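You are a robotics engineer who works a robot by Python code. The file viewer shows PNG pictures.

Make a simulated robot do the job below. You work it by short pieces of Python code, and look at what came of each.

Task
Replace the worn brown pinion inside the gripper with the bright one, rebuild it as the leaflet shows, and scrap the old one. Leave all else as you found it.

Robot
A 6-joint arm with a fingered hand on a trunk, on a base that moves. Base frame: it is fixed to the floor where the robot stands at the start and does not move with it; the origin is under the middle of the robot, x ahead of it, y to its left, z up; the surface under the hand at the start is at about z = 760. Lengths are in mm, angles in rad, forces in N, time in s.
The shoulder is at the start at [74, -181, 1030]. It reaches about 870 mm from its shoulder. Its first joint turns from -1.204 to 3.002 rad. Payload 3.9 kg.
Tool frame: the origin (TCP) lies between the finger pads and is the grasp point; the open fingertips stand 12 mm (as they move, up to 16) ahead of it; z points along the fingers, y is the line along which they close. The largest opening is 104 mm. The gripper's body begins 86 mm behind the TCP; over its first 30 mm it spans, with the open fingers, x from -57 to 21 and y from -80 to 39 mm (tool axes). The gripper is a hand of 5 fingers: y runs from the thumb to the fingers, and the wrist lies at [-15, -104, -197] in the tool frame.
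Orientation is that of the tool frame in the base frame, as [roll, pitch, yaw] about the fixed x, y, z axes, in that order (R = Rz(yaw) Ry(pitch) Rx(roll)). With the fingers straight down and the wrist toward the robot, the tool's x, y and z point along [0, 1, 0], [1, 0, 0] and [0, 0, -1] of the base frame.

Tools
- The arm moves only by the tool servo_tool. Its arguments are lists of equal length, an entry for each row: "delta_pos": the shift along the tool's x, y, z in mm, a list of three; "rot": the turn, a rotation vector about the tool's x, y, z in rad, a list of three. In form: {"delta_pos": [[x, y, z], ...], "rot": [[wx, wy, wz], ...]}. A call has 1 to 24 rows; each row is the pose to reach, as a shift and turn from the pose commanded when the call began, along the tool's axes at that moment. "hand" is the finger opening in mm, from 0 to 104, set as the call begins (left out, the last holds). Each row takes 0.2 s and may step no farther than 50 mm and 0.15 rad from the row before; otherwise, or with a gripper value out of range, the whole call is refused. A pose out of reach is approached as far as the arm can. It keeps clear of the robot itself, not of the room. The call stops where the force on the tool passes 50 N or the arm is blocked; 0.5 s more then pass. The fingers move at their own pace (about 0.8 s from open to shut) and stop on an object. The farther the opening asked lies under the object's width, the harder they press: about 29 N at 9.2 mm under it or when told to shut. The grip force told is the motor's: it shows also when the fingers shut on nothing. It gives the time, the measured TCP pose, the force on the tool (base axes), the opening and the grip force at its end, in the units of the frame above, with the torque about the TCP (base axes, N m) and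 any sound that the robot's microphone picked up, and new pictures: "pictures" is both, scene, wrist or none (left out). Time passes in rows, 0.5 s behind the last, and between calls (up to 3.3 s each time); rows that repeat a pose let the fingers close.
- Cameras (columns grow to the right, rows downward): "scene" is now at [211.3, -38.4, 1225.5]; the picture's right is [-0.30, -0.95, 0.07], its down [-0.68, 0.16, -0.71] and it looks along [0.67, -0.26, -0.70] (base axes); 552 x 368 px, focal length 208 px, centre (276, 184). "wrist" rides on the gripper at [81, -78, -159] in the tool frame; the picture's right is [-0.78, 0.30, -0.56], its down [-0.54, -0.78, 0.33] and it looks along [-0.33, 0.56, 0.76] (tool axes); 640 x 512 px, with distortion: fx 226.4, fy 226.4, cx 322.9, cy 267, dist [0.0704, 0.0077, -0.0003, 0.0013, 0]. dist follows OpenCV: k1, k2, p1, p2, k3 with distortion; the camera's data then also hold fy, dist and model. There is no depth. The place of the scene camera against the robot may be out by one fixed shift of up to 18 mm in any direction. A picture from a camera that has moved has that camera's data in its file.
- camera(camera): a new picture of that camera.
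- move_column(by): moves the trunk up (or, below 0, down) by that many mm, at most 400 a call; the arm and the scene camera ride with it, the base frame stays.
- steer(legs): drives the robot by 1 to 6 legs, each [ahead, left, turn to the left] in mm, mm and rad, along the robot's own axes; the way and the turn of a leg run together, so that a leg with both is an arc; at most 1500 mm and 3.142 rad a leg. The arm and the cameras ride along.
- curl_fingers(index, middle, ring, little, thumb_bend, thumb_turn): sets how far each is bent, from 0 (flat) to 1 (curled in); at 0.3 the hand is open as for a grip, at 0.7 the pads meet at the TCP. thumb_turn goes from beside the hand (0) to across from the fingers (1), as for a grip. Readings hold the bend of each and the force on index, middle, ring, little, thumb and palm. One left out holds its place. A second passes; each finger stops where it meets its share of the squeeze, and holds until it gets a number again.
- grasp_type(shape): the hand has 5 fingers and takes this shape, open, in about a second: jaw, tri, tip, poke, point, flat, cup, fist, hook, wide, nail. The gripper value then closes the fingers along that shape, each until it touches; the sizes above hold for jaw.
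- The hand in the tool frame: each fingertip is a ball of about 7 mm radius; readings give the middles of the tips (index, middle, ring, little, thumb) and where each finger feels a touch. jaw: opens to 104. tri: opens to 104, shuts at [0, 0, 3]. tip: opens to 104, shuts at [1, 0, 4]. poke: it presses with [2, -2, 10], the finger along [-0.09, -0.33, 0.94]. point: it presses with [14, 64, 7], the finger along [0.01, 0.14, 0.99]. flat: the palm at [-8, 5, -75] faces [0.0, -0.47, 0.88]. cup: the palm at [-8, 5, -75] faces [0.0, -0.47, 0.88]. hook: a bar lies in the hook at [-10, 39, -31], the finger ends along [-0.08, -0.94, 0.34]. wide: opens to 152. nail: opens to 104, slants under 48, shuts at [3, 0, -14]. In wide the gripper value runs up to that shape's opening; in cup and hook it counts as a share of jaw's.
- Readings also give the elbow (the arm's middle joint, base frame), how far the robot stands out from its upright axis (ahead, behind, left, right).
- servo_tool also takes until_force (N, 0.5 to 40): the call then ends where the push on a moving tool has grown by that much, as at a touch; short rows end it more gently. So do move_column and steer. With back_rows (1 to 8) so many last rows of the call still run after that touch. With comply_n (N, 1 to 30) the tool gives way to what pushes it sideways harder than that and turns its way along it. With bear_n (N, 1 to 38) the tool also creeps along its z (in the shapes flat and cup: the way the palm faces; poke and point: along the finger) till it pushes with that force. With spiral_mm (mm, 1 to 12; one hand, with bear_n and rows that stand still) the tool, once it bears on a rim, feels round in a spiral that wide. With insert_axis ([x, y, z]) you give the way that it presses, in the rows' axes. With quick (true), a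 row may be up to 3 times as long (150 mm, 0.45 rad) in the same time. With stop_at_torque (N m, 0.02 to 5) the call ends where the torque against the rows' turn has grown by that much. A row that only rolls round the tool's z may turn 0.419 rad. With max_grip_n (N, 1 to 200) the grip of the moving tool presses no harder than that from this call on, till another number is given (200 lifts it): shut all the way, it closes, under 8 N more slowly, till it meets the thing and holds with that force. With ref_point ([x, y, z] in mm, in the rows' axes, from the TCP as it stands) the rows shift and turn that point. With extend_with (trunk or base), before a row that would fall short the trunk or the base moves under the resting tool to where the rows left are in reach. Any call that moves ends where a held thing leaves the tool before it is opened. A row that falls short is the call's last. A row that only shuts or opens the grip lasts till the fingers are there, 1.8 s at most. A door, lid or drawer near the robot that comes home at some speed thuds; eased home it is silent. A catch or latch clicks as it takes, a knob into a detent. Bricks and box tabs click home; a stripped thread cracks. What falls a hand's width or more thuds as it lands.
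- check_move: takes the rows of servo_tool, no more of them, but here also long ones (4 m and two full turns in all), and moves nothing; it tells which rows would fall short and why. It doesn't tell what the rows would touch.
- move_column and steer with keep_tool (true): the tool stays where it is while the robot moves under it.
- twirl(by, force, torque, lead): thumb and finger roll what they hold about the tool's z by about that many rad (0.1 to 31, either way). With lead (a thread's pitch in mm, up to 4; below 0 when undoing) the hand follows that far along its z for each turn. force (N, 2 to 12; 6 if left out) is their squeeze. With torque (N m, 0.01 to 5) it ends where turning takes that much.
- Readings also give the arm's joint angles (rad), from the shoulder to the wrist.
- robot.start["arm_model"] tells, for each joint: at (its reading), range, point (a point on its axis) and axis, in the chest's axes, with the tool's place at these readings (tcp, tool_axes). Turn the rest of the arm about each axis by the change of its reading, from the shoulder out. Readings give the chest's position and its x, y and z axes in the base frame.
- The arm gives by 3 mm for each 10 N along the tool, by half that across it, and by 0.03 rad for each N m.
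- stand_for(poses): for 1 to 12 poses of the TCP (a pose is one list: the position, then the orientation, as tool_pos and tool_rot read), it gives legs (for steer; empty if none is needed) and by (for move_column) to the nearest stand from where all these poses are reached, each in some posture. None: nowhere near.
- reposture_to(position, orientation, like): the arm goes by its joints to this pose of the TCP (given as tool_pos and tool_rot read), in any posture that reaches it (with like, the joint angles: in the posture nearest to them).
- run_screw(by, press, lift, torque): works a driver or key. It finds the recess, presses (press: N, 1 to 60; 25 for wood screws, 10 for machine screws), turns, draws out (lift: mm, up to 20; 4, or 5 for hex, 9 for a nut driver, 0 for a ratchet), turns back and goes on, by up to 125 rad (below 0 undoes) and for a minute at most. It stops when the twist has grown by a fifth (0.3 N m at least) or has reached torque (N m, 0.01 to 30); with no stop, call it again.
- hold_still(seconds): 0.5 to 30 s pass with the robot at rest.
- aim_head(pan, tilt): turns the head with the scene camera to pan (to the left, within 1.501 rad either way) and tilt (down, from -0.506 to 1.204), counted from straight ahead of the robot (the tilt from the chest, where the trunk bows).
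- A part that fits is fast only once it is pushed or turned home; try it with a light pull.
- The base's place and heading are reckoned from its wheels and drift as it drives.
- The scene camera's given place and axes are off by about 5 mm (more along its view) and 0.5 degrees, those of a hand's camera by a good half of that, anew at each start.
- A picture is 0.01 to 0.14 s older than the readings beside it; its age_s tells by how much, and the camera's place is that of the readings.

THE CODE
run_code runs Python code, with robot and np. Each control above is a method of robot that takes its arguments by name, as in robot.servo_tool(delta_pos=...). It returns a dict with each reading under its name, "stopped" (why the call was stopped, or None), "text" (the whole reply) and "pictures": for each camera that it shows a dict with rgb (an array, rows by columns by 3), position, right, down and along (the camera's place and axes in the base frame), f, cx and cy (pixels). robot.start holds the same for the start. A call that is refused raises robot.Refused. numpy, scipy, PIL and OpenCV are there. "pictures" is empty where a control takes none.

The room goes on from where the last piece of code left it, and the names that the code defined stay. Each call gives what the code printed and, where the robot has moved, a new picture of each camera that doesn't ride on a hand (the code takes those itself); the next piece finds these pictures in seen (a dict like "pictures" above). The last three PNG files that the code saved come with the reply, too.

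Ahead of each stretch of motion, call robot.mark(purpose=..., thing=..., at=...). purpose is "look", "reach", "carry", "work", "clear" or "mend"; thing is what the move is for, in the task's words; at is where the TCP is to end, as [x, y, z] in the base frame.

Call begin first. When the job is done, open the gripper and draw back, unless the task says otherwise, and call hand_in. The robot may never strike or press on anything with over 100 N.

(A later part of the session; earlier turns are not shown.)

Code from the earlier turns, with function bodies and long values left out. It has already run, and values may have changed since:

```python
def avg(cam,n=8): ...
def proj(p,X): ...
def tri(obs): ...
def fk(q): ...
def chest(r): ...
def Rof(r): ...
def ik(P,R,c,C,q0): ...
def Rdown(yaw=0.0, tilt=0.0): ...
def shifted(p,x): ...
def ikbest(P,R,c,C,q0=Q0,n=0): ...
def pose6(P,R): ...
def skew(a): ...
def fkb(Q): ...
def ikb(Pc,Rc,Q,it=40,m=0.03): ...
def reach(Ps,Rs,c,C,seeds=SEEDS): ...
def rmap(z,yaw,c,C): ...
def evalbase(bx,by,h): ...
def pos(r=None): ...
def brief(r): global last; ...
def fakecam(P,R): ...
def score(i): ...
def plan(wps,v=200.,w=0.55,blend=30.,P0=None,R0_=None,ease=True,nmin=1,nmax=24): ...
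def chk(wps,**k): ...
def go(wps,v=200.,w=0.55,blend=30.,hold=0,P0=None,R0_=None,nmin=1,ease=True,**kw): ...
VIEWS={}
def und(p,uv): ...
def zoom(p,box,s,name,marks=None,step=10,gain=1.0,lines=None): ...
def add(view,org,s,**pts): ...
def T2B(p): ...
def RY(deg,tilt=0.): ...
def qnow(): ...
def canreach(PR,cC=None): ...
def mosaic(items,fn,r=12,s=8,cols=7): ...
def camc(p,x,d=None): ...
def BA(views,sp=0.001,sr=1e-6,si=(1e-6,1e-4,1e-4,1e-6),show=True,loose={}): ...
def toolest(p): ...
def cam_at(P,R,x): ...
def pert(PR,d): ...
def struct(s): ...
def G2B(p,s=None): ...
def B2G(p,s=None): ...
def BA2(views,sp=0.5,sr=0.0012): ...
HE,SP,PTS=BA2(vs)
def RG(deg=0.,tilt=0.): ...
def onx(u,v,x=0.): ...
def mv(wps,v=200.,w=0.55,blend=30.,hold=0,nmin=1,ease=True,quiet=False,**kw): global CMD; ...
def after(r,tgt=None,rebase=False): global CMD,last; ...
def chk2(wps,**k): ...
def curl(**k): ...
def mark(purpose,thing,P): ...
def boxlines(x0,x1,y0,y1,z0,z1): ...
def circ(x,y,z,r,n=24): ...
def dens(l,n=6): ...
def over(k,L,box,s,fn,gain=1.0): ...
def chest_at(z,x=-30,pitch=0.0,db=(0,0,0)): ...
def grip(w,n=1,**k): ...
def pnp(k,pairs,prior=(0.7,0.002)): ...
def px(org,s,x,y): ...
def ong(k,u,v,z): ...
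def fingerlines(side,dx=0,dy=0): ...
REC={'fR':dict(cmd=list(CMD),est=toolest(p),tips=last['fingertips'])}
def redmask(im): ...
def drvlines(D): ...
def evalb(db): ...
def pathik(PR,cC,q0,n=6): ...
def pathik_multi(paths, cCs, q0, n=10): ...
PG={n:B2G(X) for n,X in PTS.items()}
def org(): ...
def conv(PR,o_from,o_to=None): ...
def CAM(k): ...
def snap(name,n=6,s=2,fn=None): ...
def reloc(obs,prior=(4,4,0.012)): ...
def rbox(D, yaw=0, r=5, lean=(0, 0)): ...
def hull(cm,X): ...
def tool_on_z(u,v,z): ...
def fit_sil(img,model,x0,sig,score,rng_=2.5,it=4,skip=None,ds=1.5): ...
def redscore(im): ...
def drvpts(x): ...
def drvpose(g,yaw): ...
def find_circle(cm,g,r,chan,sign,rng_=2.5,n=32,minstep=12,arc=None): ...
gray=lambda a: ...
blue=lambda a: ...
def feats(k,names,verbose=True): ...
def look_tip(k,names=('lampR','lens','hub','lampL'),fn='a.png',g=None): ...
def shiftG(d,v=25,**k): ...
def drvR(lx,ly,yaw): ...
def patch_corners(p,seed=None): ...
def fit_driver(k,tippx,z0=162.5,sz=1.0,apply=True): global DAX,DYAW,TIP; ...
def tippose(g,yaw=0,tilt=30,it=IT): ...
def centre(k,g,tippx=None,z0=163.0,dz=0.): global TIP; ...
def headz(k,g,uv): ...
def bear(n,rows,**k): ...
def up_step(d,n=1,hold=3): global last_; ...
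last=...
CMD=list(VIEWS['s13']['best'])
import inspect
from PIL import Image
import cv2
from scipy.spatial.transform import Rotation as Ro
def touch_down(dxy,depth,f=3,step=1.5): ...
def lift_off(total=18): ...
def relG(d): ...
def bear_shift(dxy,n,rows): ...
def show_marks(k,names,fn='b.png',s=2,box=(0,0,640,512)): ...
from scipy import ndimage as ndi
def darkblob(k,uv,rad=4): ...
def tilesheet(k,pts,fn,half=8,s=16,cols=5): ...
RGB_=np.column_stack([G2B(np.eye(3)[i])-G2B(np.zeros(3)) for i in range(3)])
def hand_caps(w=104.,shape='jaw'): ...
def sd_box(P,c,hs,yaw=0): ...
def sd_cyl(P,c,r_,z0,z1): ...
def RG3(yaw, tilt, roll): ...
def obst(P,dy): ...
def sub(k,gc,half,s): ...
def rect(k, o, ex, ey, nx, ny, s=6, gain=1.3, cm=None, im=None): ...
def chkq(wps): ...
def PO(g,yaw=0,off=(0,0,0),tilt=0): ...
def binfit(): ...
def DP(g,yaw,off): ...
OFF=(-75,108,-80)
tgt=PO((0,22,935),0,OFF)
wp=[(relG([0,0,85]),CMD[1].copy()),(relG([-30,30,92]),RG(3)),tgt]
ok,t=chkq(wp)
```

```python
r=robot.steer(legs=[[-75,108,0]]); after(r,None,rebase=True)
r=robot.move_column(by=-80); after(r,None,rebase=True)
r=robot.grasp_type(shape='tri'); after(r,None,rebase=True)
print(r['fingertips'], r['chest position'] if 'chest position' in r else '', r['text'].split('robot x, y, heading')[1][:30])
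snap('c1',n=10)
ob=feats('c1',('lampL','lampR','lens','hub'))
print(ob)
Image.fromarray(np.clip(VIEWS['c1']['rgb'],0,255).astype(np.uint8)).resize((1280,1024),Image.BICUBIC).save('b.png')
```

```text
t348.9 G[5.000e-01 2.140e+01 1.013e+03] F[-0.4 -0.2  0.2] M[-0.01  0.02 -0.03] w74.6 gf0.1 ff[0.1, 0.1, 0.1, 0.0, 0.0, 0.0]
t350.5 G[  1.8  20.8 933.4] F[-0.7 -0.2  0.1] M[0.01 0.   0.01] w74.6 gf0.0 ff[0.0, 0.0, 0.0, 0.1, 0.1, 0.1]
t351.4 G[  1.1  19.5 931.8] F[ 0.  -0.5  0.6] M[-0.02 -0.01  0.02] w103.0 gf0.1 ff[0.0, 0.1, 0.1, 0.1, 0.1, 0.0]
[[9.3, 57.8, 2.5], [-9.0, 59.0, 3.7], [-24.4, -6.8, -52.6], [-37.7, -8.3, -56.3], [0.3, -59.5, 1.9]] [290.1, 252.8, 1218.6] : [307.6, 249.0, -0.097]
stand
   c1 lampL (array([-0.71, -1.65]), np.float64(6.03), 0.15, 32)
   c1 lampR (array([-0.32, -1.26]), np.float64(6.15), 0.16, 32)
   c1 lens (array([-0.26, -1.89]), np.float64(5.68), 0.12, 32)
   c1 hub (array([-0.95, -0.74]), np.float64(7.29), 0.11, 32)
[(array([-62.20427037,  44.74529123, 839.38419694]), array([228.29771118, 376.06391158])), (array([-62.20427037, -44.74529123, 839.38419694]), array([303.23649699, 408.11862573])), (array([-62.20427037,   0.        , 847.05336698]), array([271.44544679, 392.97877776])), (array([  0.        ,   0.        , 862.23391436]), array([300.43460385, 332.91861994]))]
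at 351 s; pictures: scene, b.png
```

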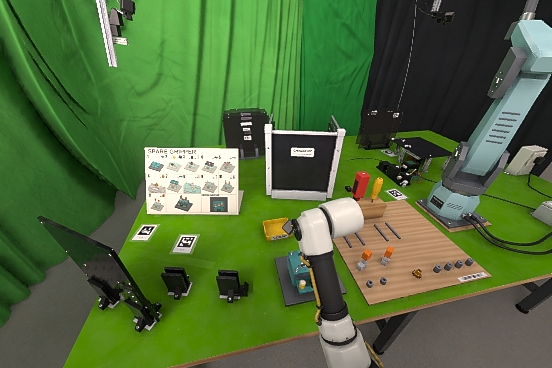

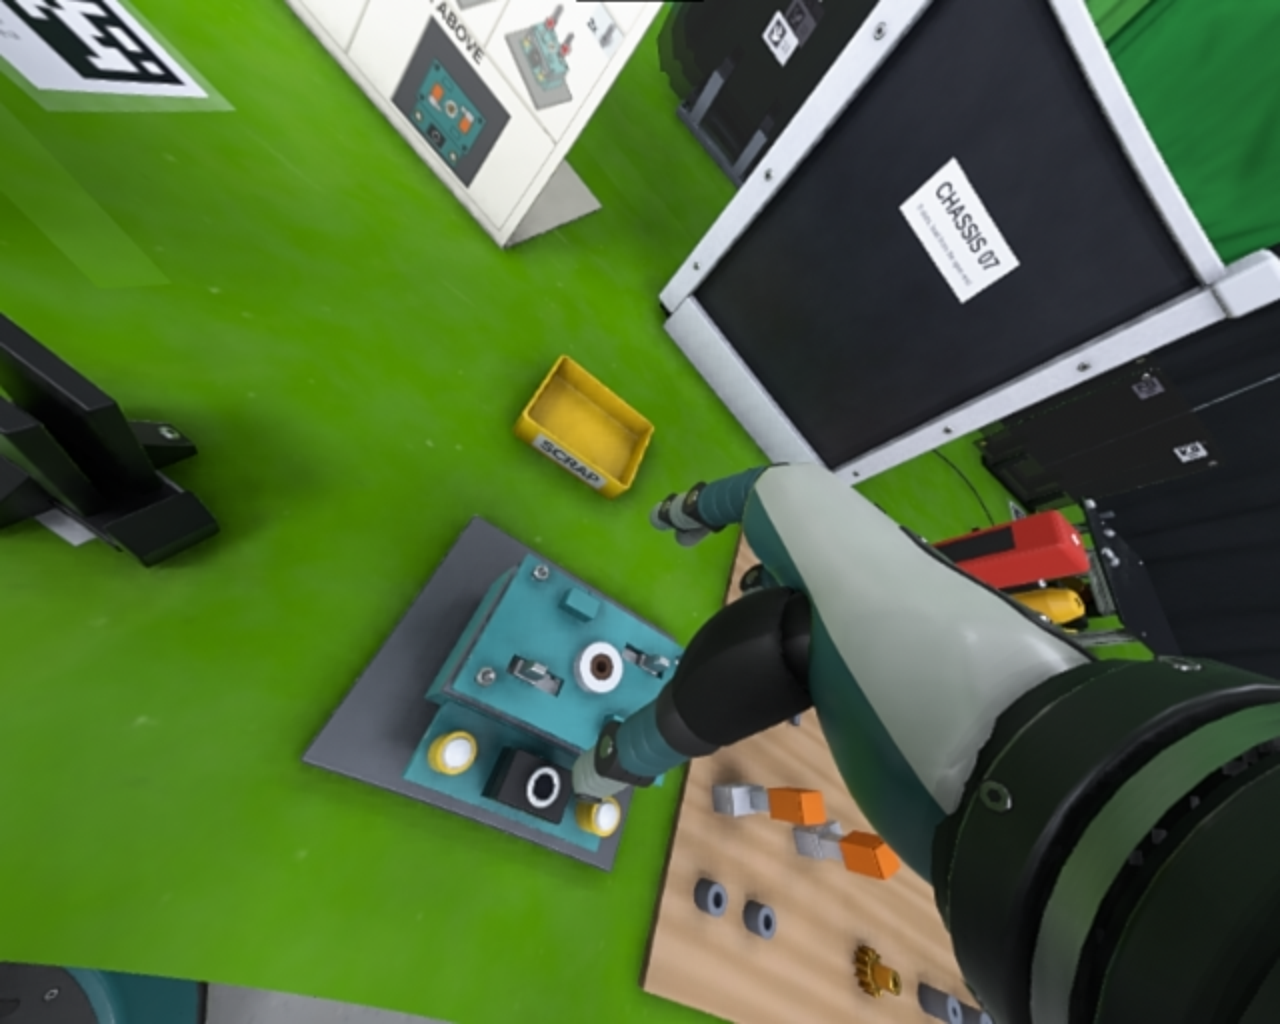

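```python
print(SP)
print(reloc({'c1':ob},prior=(4,4,0.012)))
print(SP)
names=['riv1','riv2','lab1','lab2','lab3','lab4','rivL1','rivL2','leafBR','jigNL','jigFL','jigNR','covFL','covNL','ring1','ring2','brdNL','shelfNL','scFL','scNL']
tilesheet('c1',[(n,np.ravel(proj(CAM('c1'),G2B(PG[n])))) for n in names],'a.png')
zoom(VIEWS['c1'],(200,330,330,440),8,'b.png',gain=1.8)
zoom(VIEWS['f1'],(190,320,320,430),8,'c.png',gain=1.8)
```

```text
{'ox': 749.7111507314022, 'oy': -70.14183337976222, 'psi': -0.19993429867006862, 'a': np.float64(40.15120176465178), 'b': np.float64(65.08710603806522), 'zc': np.float64(852.4972917472943), 'sa': np.float64(31.04085908503858), 'sb': np.float64(55.04554299568394), 'zs': np.float64(855.7243994088926), 'zh': np.float64(862.2339143640522), 'pa': np.float64(11.263687732866593), 'pb': np.float64(9.28241941449063), 'pcR': np.float64(34.858702795989664), 'pcL': np.float64(35.129762102131664), 'zp': np.float64(931.0676602137269), 't1': np.float64(20.47116957182092), 't2': np.float64(31.5547863325769), 't3': np.float64(16.23524999896437), 't4': np.float64(35.569608249296955), 'zt': np.float64(863.5422167311352), 'f1': np.float64(9.327527229822), 'f2': np.float64(25.361188657858627), 'fb': np.float64(8.644286021475805), 'zf': np.float64(877.5879447614984), 'zj': np.float64(771.9955237499881), 'j1': np.float64(-83.61110170553003), 'j2': np.float64(84.3138253870966), 'j3': np.float64(-99.22351613237457), 'j4': np.float64(99.01023167208841), 'zl': np.float64(839.384196940586), 'lx': np.float64(-62.20427037497484), 'ly': np.float64(44.74529123383103), 'zle': np.float64(847.0533669781478), 'shx': np.float64(-77.84697177829776), 'shy': np.float64(57.885187720538), 'zsh': np.float64(816.3916795354928)}
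origin change [ 1.144e+00  8.870e-01 -1.000e-04]
  c1 d [-0.02 -0.01  0.11] [ 0.1 -0.  -0. ] res [[0.2, 0.1], [-0.2, -0.1], [-0.3, 0.4], [0.4, -0.5]]
None
{'ox': 750.8551112872335, 'oy': -69.25482861759701, 'psi': -0.19999207839089797, 'a': np.float64(40.15120176465178), 'b': np.float64(65.08710603806522), 'zc': np.float64(852.4972917472943), 'sa': np.float64(31.04085908503858), 'sb': np.float64(55.04554299568394), 'zs': np.float64(855.7243994088926), 'zh': np.float64(862.2339143640522), 'pa': np.float64(11.263687732866593), 'pb': np.float64(9.28241941449063), 'pcR': np.float64(34.858702795989664), 'pcL': np.float64(35.129762102131664), 'zp': np.float64(931.0676602137269), 't1': np.float64(20.47116957182092), 't2': np.float64(31.5547863325769), 't3': np.float64(16.23524999896437), 't4': np.float64(35.569608249296955), 'zt': np.float64(863.5422167311352), 'f1': np.float64(9.327527229822), 'f2': np.float64(25.361188657858627), 'fb': np.float64(8.644286021475805), 'zf': np.float64(877.5879447614984), 'zj': np.float64(771.9955237499881), 'j1': np.float64(-83.61110170553003), 'j2': np.float64(84.3138253870966), 'j3': np.float64(-99.22351613237457), 'j4': np.float64(99.01023167208841), 'zl': np.float64(839.384196940586), 'lx': np.float64(-62.20427037497484), 'ly': np.float64(44.74529123383103), 'zle': np.float64(847.0533669781478), 'shx': np.float64(-77.84697177829776), 'shy': np.float64(57.885187720538), 'zsh': np.float64(816.3916795354928)}
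at 351 s; pictures: a.png, b.png, c.png
```

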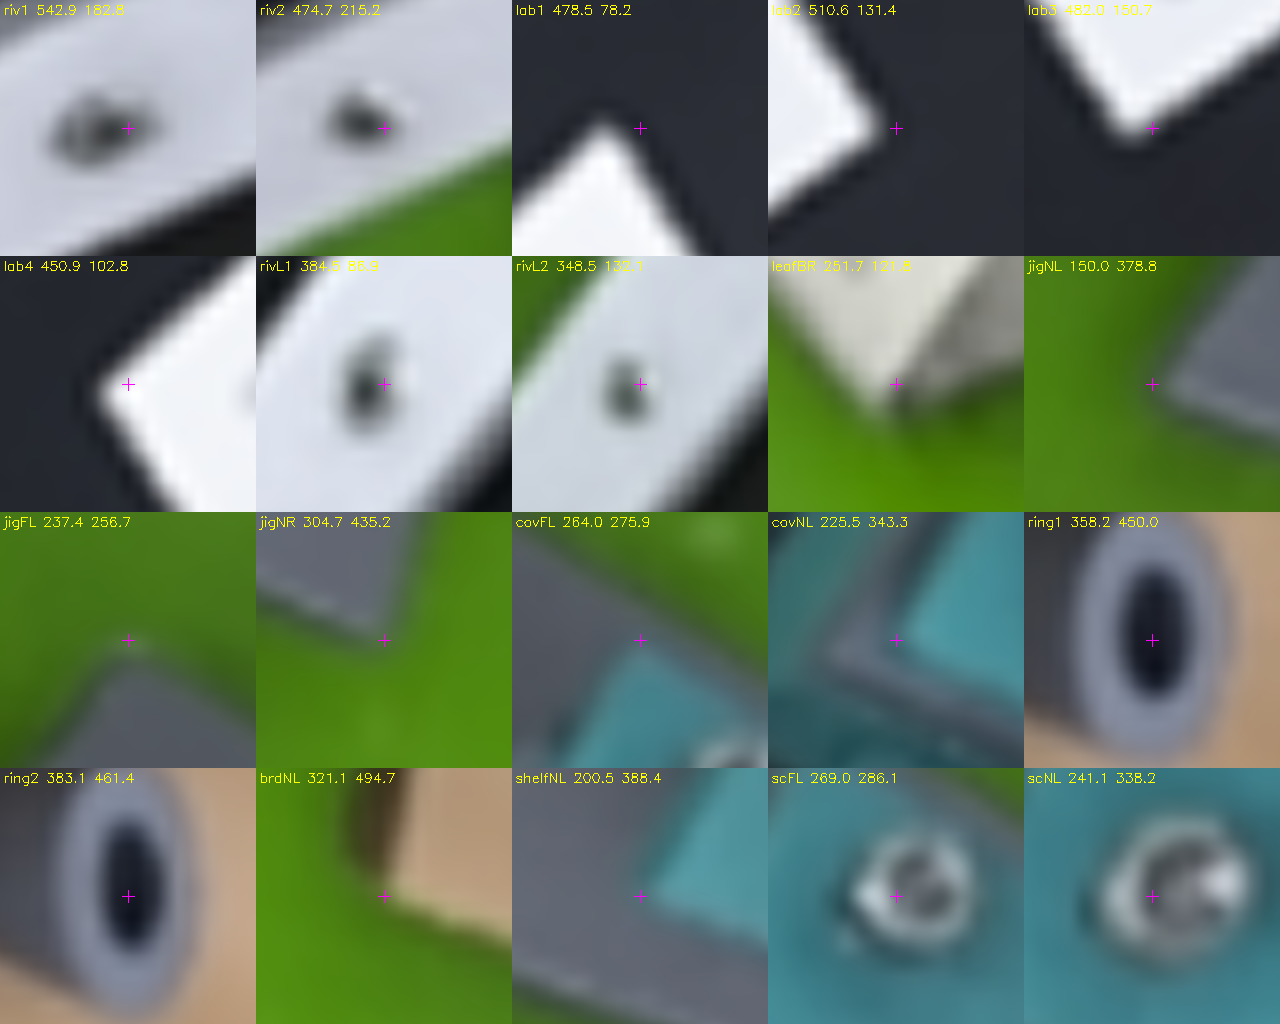

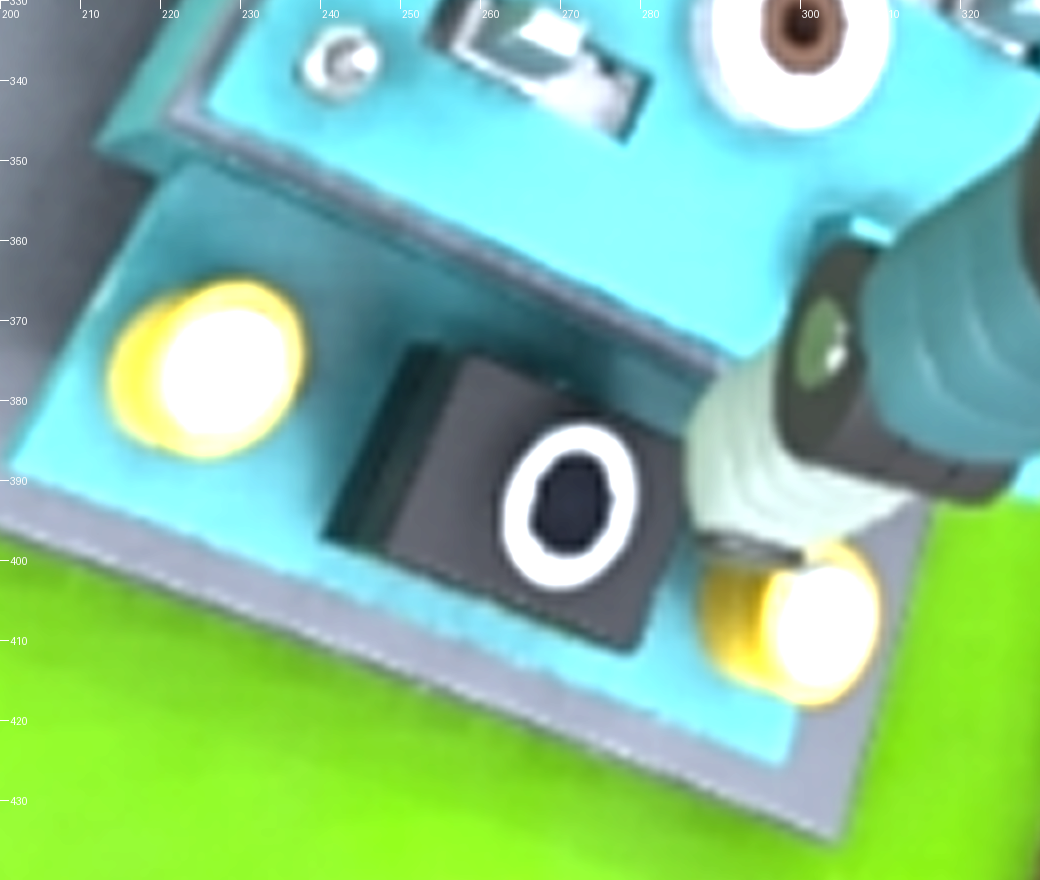

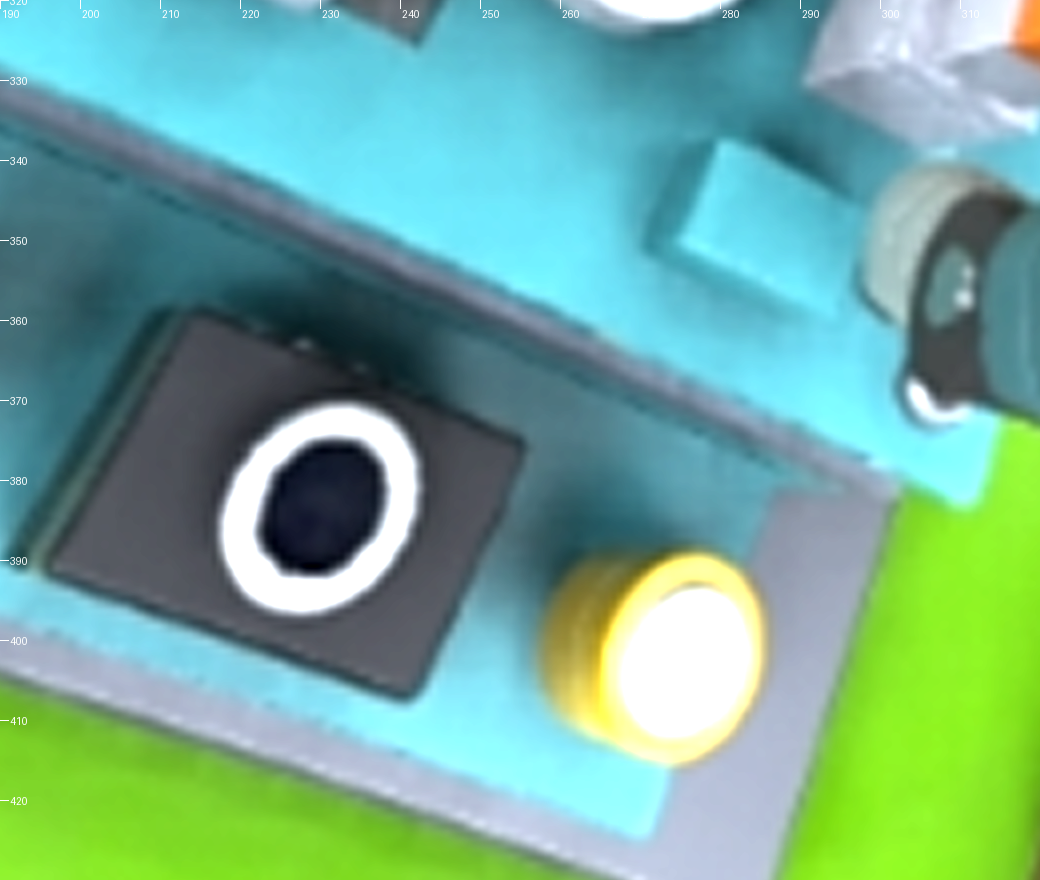

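```python
for z in (834,838,842):
    print(z,[np.round(ong('c1',u,v,z)[:2],1).tolist() for u,v in [(248.2,399.3),(258.2,374.3),(279.2,411.8)]],
      [np.round(ong('f1',u,v,z)[:2],1).tolist() for u,v in [(195.8,391),(213.3,358.5),(241.4,407.8),(255.6,375.3)]])
print([np.round(ong('c1',u,v,847)[:2],1).tolist() for u,v in [(262.7,394.5),(279.8,391.5),(272.5,382.8),(269.5,403.8)]])
print([np.round(ong('c1',u,v,838)[:2],1).tolist() for u,v in [(238.3,374),(230,364.8),(225,387)]])
print(B2G(pos()),B2G(CMD[0]))
```

```text
834 [[-73.0, 15.1], [-50.4, 16.2], [-73.0, -21.8]] [[-72.4, 17.2], [-49.6, 18.1], [-72.9, -20.5], [-49.1, -20.3]]
838 [[-73.1, 16.5], [-50.9, 17.6], [-73.1, -19.8]] [[-72.3, 17.8], [-50.0, 18.7], [-72.8, -19.2], [-49.5, -19.0]]
842 [[-73.2, 17.9], [-51.3, 18.9], [-73.2, -17.9]] [[-72.3, 18.5], [-50.3, 19.3], [-72.8, -17.8], [-49.9, -17.6]]
[[-65.7, 7.9], [-57.8, -8.3], [-53.6, 2.9], [-70.4, -2.5]]
[[-57.4, 36.7], [-53.1, 48.3], [-70.8, 42.6]]
[2.01318584e-01 1.83607873e+01 9.31800000e+02] [2.01318584e-01 1.83607873e+01 9.31800000e+02]
at 351 s; pictures: none, as the robot has not moved
```

```python
PGR=np.array([0.3,26,853.6])
wp=[(G2B(PGR+[0,0,25]),RG(0)),(G2B(PGR),RG(0))]
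ok,t=chkq(wp); print(ok,t)
mark('reach','cover',G2B(PGR))
if ok:
    mv(wp,v=110,blend=8,hand=95,max_grip_n=16)
snap('c2',n=10)
ob=feats('c2',('lampL','lens','hub'))
Image.fromarray(np.clip(VIEWS['c2']['rgb'],0,255).astype(np.uint8)).resize((1280,1024),Image.BICUBIC).save('b.png')
print(last['fingertips'])
```

```text
True 
t353.5 G[  1.2  25.9 854. ] err [ 0.9 -0.1  0.4] [-2. -1.  4.] F[ 0.1 -0.3  0. ] M[ 0.02  0.04 -0.01] w96.8 gf0.1 ff[0.0, 0.0, 0.0, 0.1, 0.1, 0.1]
   c2 lampL (array([-2.13, -1.17]), np.float64(6.69), 0.23, 32)
   c2 lens (array([-0.62, -1.34]), np.float64(5.77), 0.1, 32)
   c2 hub None
[[7.9, 53.8, 3.9], [-9.2, 55.4, 4.0], [-25.2, -7.2, -55.9], [-37.2, -8.6, -62.1], [0.3, -55.8, 3.0]]
at 353 s; pictures: scene, b.png
```

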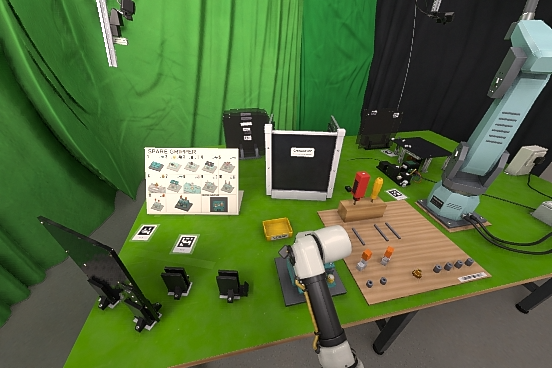

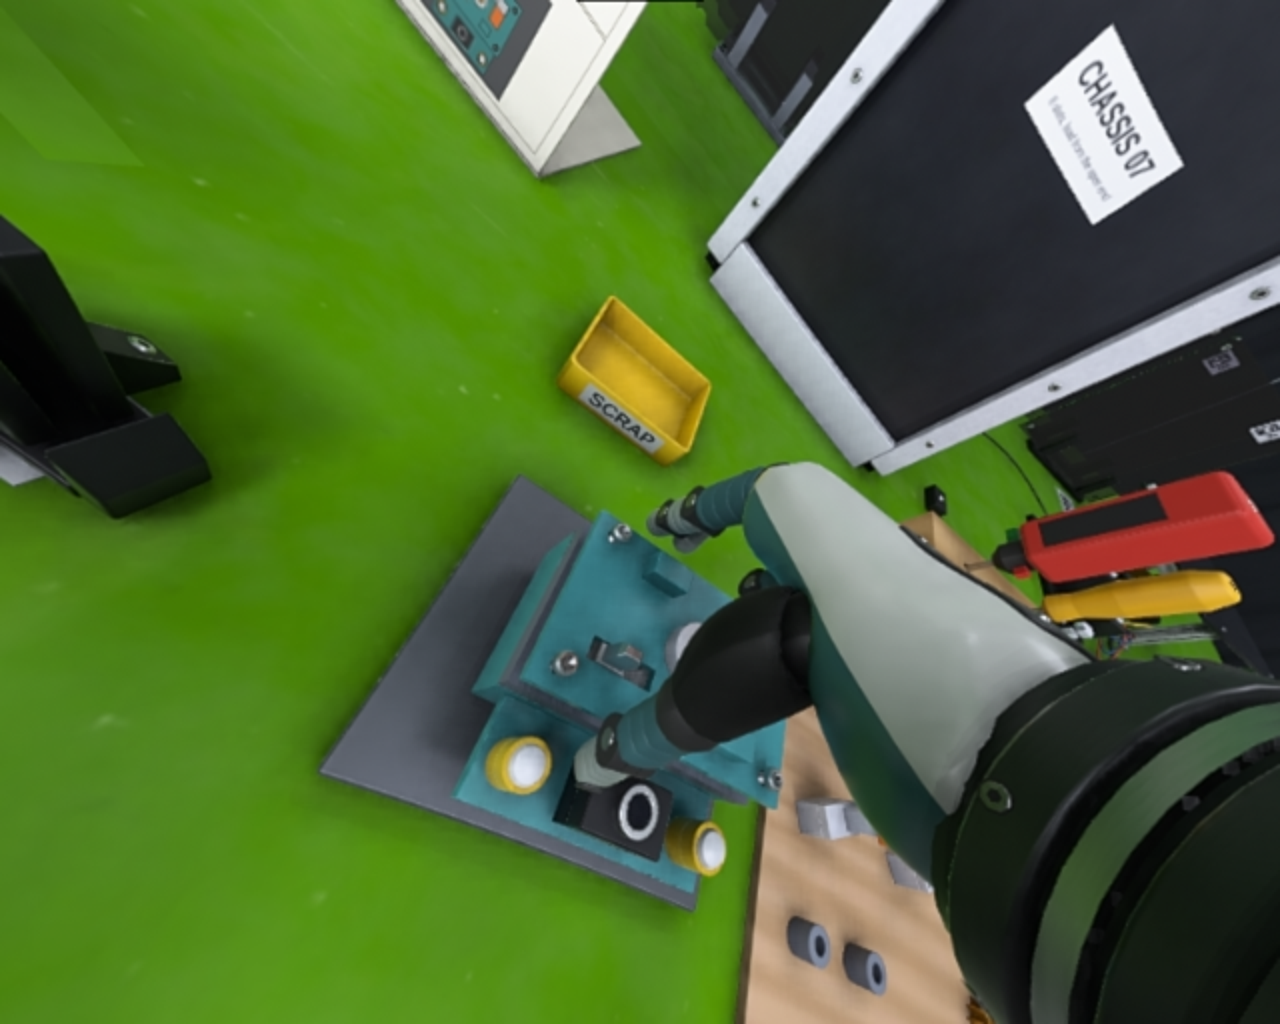

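```python
ob=feats('c2',('lampL','lampR','lens'))
names=['jigNL','jigFL','jigNR','covFL','covNL','covNR','shelfNL','shelfNR','ring1','ring2']
pp=[(n,np.ravel(proj(CAM('c2'),G2B(PG[n])))) for n in names]
tilesheet('c2',pp,'a.png')
pnp('c2',ob)
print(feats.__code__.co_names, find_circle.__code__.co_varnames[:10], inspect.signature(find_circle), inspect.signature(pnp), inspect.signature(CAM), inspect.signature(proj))
print({n:np.round(PG[n],1).tolist() for n in names})
```

```text
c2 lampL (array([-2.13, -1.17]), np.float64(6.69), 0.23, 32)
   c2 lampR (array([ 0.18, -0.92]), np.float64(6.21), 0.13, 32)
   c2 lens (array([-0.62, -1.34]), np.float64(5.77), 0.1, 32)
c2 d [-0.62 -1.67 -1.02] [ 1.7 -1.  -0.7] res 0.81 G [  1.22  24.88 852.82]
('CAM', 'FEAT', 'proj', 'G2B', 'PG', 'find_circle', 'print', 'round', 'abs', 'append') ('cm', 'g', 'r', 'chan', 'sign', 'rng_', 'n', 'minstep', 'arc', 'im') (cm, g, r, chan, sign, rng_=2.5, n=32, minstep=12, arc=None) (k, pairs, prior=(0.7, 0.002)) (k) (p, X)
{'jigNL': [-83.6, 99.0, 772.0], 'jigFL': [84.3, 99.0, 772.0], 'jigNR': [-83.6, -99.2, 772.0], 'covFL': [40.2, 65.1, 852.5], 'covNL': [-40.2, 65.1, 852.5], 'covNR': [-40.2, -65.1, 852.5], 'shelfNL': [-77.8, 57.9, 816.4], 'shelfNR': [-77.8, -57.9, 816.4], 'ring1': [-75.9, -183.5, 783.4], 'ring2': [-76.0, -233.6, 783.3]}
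at 353 s; pictures: a.png
```

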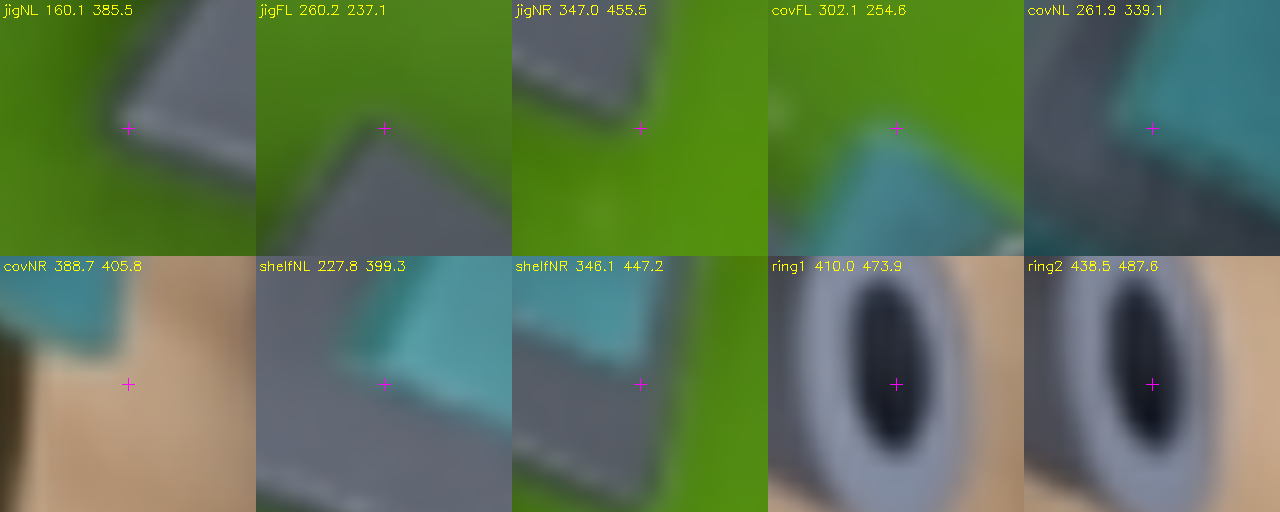

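```python
mark('reach','cover',G2B(PGR))
r=grip(0,4,max_grip_n=16)
print(r['text'].split('fingertips')[1][:330])
snap('c3',n=10)
zoom(VIEWS['c3'],(220,230,420,440),5,'a.png',gain=1.5)
```

```text
t355.2 G[7.000e-01 2.600e+01 8.542e+02] err [0.4 0.  0.6] [-2. -1.  4.] F[-1.4 -0.2  0.4] M[0.03 0.01 0.05] w80.4 gf16.2 ff[5.1, 7.6, 0.0, 0.0, 14.3, 0.1]
   extra: {'mean force': [-0.76, 0.15, 0.06], 'touch': [[8.4, 40.2, 1.8], [-7.9, 41.1, 3.8], None, None, [-0.4, -40.6, 3.8]]}
   tips [8.1, 46.3, 6.6] [-9.3, 44.2, 3.6] [0.4, -42.6, 3.0]
: [[8.1, 46.3, 6.6], [-9.3, 44.2, 3.6], [-25.0, -7.0, -61.7], [-35.5, -8.2, -66.9], [0.4, -42.6, 3.0]]
touch: [[8.4, 40.2, 1.8], [-7.9, 41.1, 3.8], -, -, [-0.4, -40.6, 3.8]]
joint angles: [0.218, 0.052, 0.0, 2.023, -0.017, -1.548, 0.101]
elbow: [396.2, 45.8, 896.4]
joints allow a turn about the tool's z of: [0.524, -1.745]
trunk
at 355 s; pictures: scene, a.png
```

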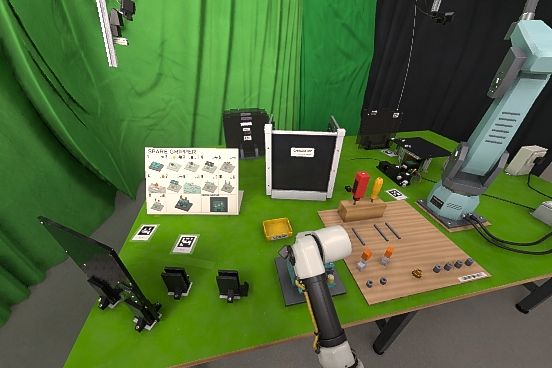

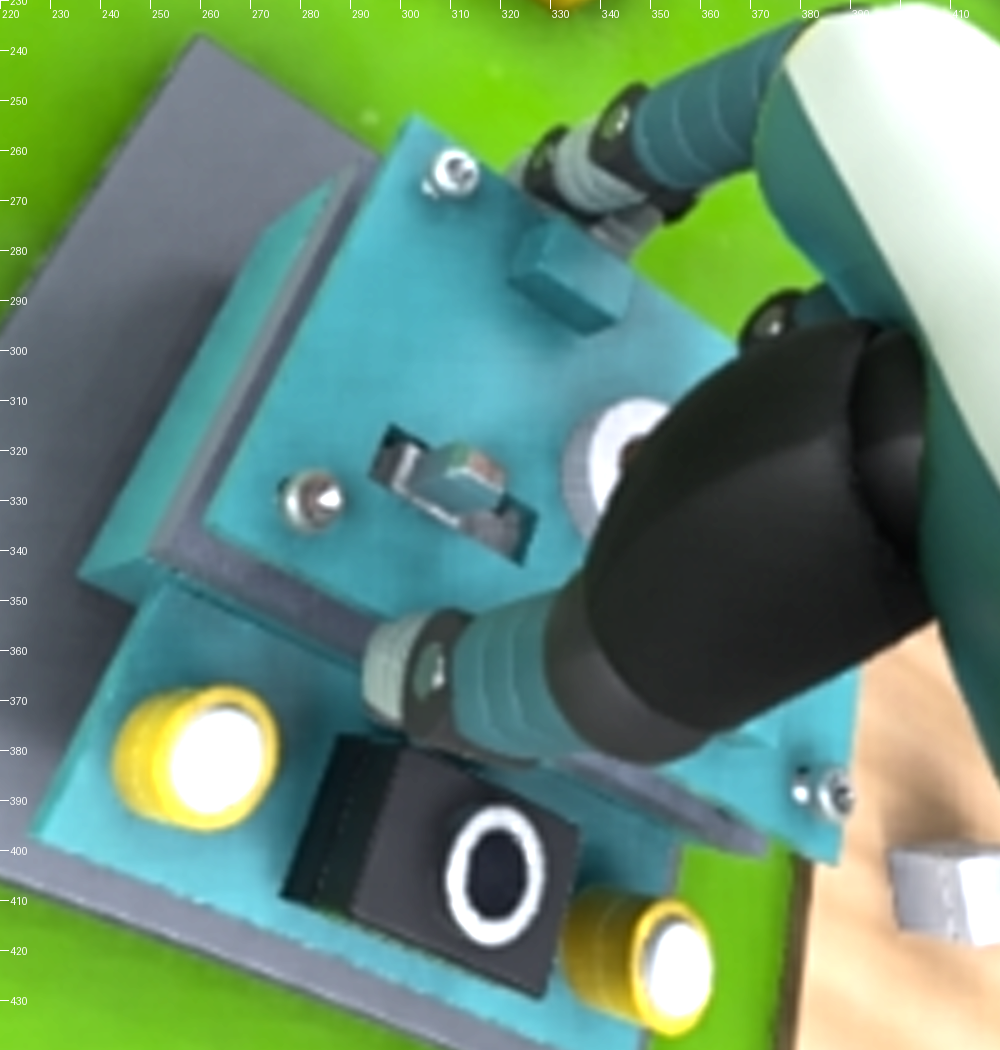

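```python
REC['cov']={'grip':(pos().copy(),CMD[0].copy(),CMD[1].copy())}
mark('carry','cover',G2B(PGR+[0,0,50]))
def vmove(dz,step=2.0,f=8,dxy=(0,0),**kw):
    Rm=CMD[1]; a=G2B(np.array([dxy[0],dxy[1],0.]))-G2B(np.zeros(3))
    n=max(1,int(np.ceil(abs(dz)/step)))
    D=[a*min(1,(i+1)/2 if n>1 else 1)+np.array([0,0,dz*(i+1)/n]) for i in range(n)]
    if f: kw['until_force']=f
    tgt=(CMD[0]+D[-1],Rm.copy())
    r=robot.servo_tool(delta_pos=[list(Rm.T@d) for d in D],rot=[[0,0,0]]*n,**kw)
    if r['stopped']: after(r,None,rebase=True)
    else:
        after(r,tgt); CMD[0]=tgt[0]; CMD[1]=tgt[1]
    for l in r['text'].split('\n'):
        if 'sound' in l or 'heard' in l or 'microph' in l: print('   >>',l)
    return r
r=vmove(9,1.5,8)
snap('c4',n=8)
zoom(VIEWS['c4'],(220,230,420,440),5,'a.png',gain=1.5)
```

```text
t356.8 G[5.000e-01 2.630e+01 8.637e+02] err [0.2 0.3 1.1] [-2. -1.  4.] F[-1.3 -0.2 -1.8] M[ 0.05 -0.02  0.02] w81.0 gf16.3 ff[5.7, 8.0, 0.0, 0.0, 13.8, 0.1]
   extra: {'touch': [[8.7, 41.4, 1.4], [-8.3, 40.6, 4.4], None, None, [0.3, -38.9, 2.6]]}
at 357 s; pictures: scene, a.png
```

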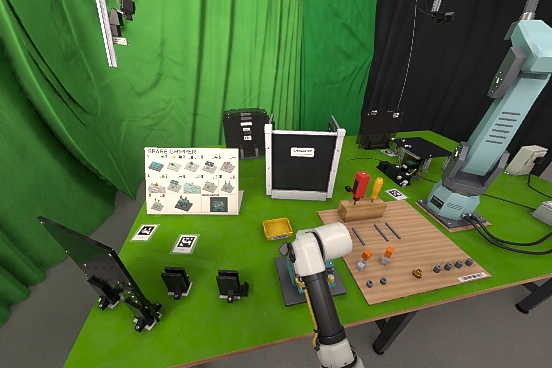

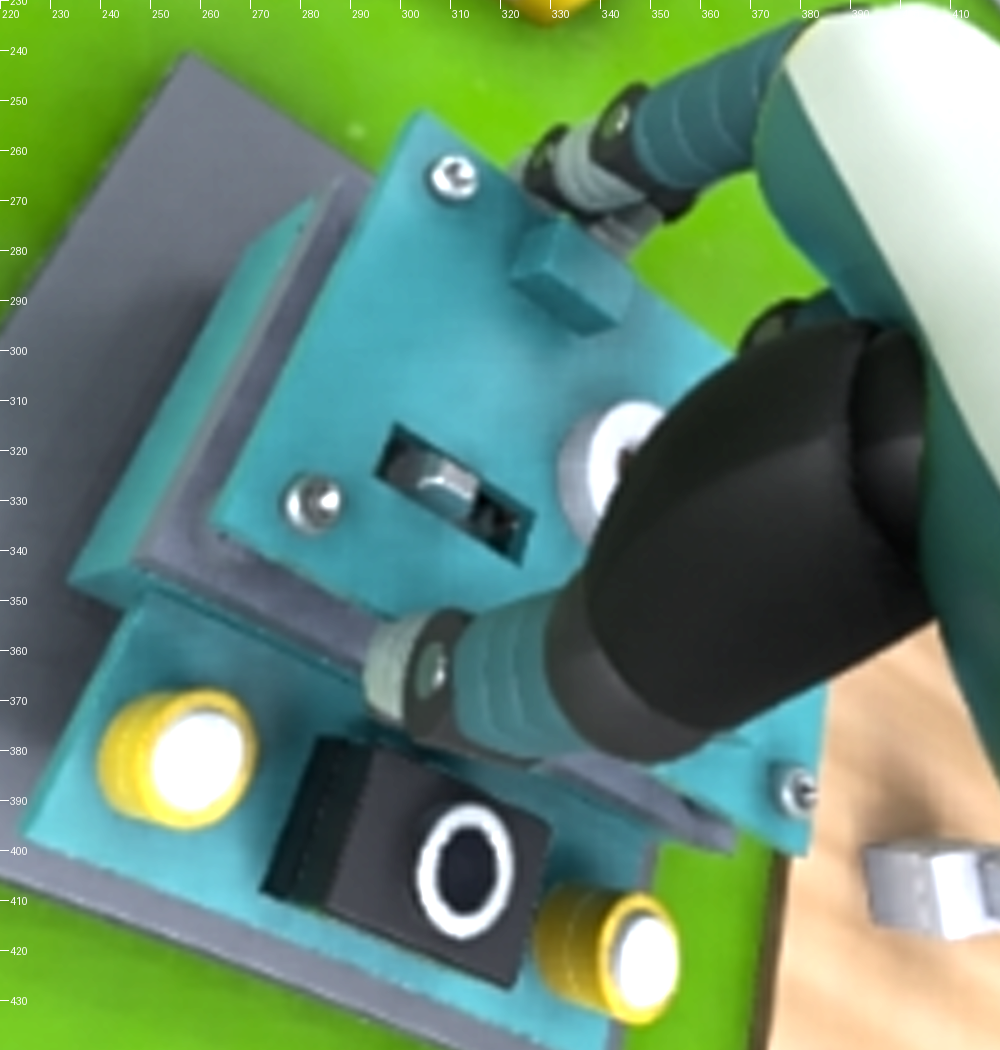

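```python
r=robot.hold_still(seconds=1.0); print(r['text'][:420])
def edge_pts(k,cm,A,B,n=14,rng_=3.0,chan=None,sign=0,im=None):
    # A,B base-frame end points; returns [(s,uv,normal,strength)]
    im=VIEWS[k]['rgb'].astype(np.float32) if im is None else im
    out=[]
    for s in np.linspace(0,1,n):
        P=A+s*(B-A); uv=np.ravel(proj(cm,P)); uv2=np.ravel(proj(cm,P+(B-A)/np.linalg.norm(B-A)))
        t=(uv2-uv)/np.linalg.norm(uv2-uv); nn=np.array([-t[1],t[0]])
        o=np.arange(-rng_,rng_+.01,0.1)
        prof=0
        for a in (-1,0,1):
            X=uv[None]+o[:,None]*nn+a*t
            prof=prof+np.stack([ndi.map_coordinates(im[...,c],[X[:,1],X[:,0]],order=3,mode='nearest',prefilter=True) for c in range(3)],-1)/3
        g=np.gradient(prof,o,axis=0)
        m=np.linalg.norm(g,axis=1) if chan is None else sign*(g@np.array(chan))
        i=int(np.argmax(m))
        if 2<i<len(o)-3: out.append((s,uv+o[i]*nn,nn,m[i],o[i]))
    return out
# cover pose from corner picks
from scipy.optimize import least_squares
def bodypose(k,pairs,x0=None,cm=None,prior=None):
    cm=cm or CAM(k)
    def W(x,p): return G2B(Ro.from_rotvec(x[3:]).apply(np.array(p,float)-[0,0,850])+[0,0,850]+x[:3])
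    def f(x): return np.concatenate([np.ravel(proj(cm,W(x,p)))-uv for p,uv in pairs]+([ (x-prior[0])/prior[1]] if prior else []))
    s=least_squares(f,np.zeros(6) if x0 is None else x0)
    return s.x,np.round(s.fun,2)
c3=[((40,65,852.5),(302.9,252.6)),((-40,65,852.5),(260.9,334.6)),((-40,-65,852.5),(387.6,402.7)),((-14.6,44.8,852.5),(298.0,314.8)),((-23.4,13.3,852.5),(324.6,343.0)),((-14.6,13.3,852.5),(327.4,332.5))]
c4=[((40,65,852.5),(303.8,251.5)),((-40,65,852.5),(262.0,334.0)),((-40,-65,852.5),(381.3,401.3)),((-14.6,44.8,852.5),(298.8,314.3)),((-23.4,13.3,852.5),(324.3,343.0)),((-14.6,13.3,852.5),(327.0,332.5))]
for k,c in (('c3',c3),('c4',c4)):
    x,res_=bodypose(k,[(p,np.array(u)) for p,u in c]); print(k,np.round(x[:3],1),np.round(np.degrees(x[3:]),1),res_)
```

```text
time_s: 357.8
tool_pos: [756.6, -43.7, 863.8]
tool_rot: [3.141, 0.002, 1.375]
force: [-0.5, -0.7, -1.7]
mean force: [-0.27, 0.32, -1.55]
moment: [0.04, 0.01, -0.02]
grip_width: 81.0
grasp_force: 15.4
shape: tri
bend: [0.36, 0.42, 1.0, 1.0, 0.42, 0.99]
finger forces: [5.7, 7.9, 0.0, 0.0, 13.7, 0.1]
fingertips: [[8.1, 46.3, 6.6], [-7.3, 43.5, 3.3], [-24.7, -5.0, -65.1], [-36.6, -5.8, -69.8], [0.4, -42.6, 3.0]]
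touch: [
c3 [ 2.  -0.1  0.4] [-1.7 -2.  -0.8] [-0.1  -0.44  0.29 -0.82  0.2  -0.34 -0.33  0.74 -0.31  0.2   0.21  0.74]
c4 [1.5 1.1 7.6] [ 3.1 -1.1 -0.6] [ 0.07 -0.65  0.67 -0.68  0.44 -0.3  -0.41  0.81 -0.7   0.15 -0.16  0.7 ]
at 358 s; pictures: scene
```

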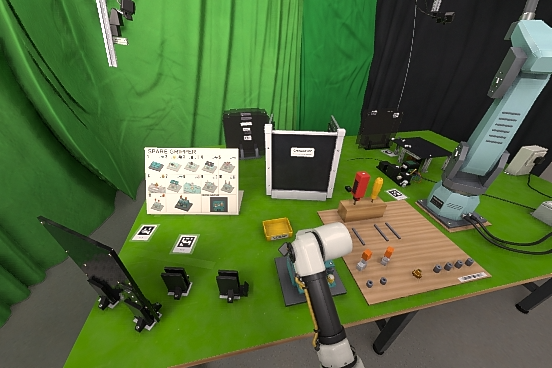

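```python
c=robot.camera(camera='wrist'); print([k for k in c.keys()]); print(c['text'][:600])
```

```text
['stopped', 'text', 'taken', 'pictures']
taken
at 358 s; pictures: none, as the robot has not moved
```

```python
def rot_about(axisG,deg,pivotG,dz=0,n=5,f=3,**kw):
    ax=RGB_@np.array(axisG,float); piv=G2B(np.array(pivotG,float))
    P0,R0=CMD[0].copy(),CMD[1].copy(); dp=[];ro=[]
    for i in range(1,n+1):
        Q=Ro.from_rotvec(ax*np.radians(deg)*i/n).as_matrix()
        P=piv+Q@(P0-piv)+np.array([0,0,dz*i/n]); R=Q@R0
        dp.append(list(R0.T@(P-P0))); ro.append(list(Ro.from_matrix(R0.T@R).as_rotvec()))
    if f: kw['until_force']=f
    r=robot.servo_tool(delta_pos=dp,rot=ro,**kw)
    if r['stopped']: after(r,None,rebase=True)
    else: after(r,(P,R)); CMD[0]=P; CMD[1]=R
    return r
RGB_=np.column_stack([G2B(np.eye(3)[i])-G2B(np.zeros(3)) for i in range(3)])
r=rot_about((1,0,0),-4.5,(0,55,862),dz=0.5,n=5,f=4)
snap('c5',n=8)
zoom(VIEWS['c5'],(220,230,420,440),5,'a.png',gain=1.5)
```

```text
t359.3 G[  1.5  26.5 866.5] err [1.2 0.3 1.1] [ 3. -3.  4.] F[-0.6  0.3 -1.4] M[ 0.03 -0.03  0.02] w80.6 gf16.0 ff[6.4, 7.8, 0.0, 0.0, 14.0, 0.0]
   extra: {'touch': [[8.9, 41.9, 1.0], [-7.7, 40.3, 4.1], None, None, [0.6, -39.0, 2.6]]}
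at 359 s; pictures: scene, a.png
```

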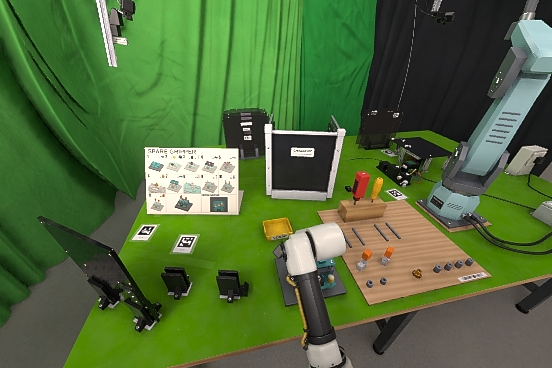

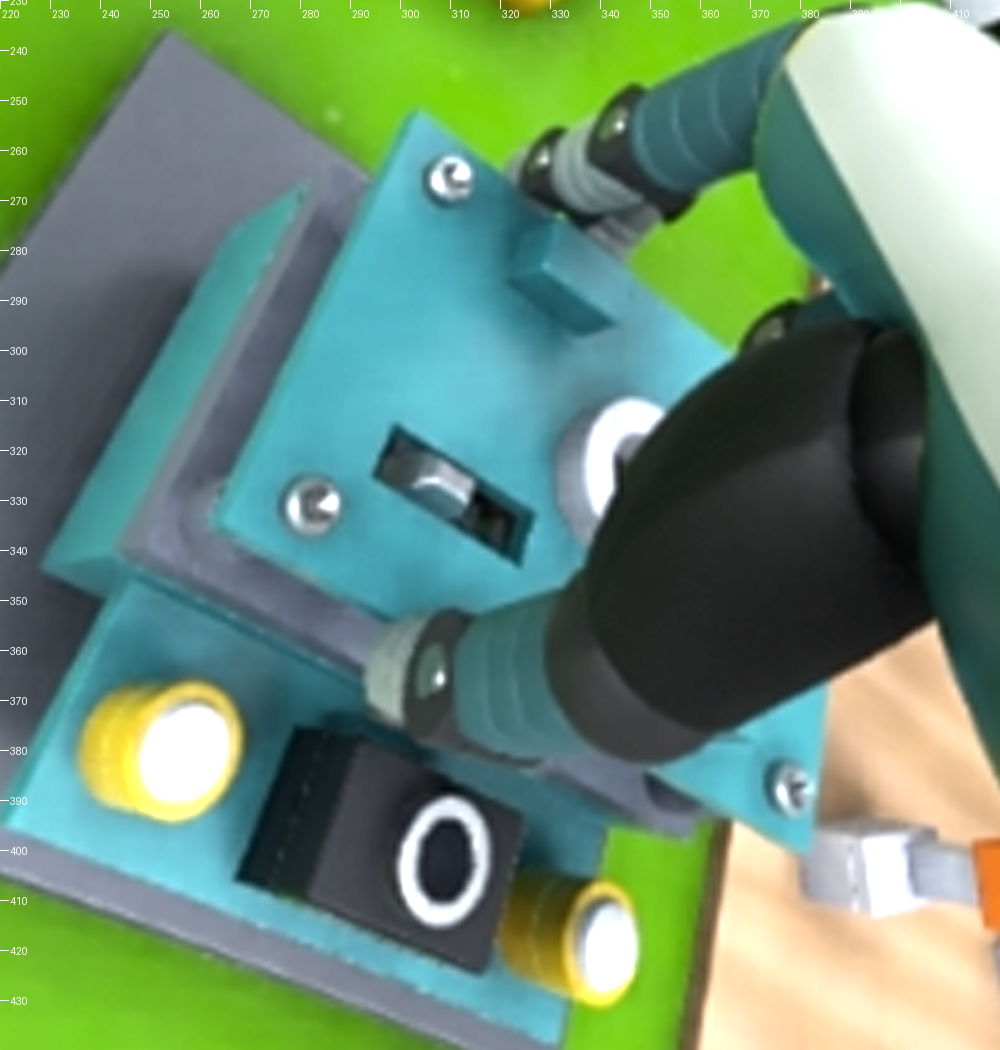

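```python
r=vmove(42,3.5,4)
snap('c6',n=8)
zoom(VIEWS['c6'],(190,230,420,440),4.5 if False else 5,'a.png',gain=1.5)
sc=avg('scene'); 
Image.fromarray(cv2.resize(np.clip(sc['rgb'],0,255).astype(np.uint8)[230:320,260:360],None,fx=9,fy=9,interpolation=cv2.INTER_CUBIC)).save('b.png')
```

```text
t362.1 G[7.00e-01 2.68e+01 9.08e+02] err [0.4 0.7 0.6] [ 3. -2.  3.] F[ 0.2 -0.3 -1.1] M[0.05 0.05 0.  ] w78.4 gf16.1 ff[6.9, 7.8, 0.0, 0.0, 14.4, 0.1]
   extra: {'touch': [[9.0, 41.6, 0.9], [-9.0, 40.0, 3.9], None, None, [1.5, -38.8, 2.9]]}
at 362 s; pictures: scene, a.png, b.png
```

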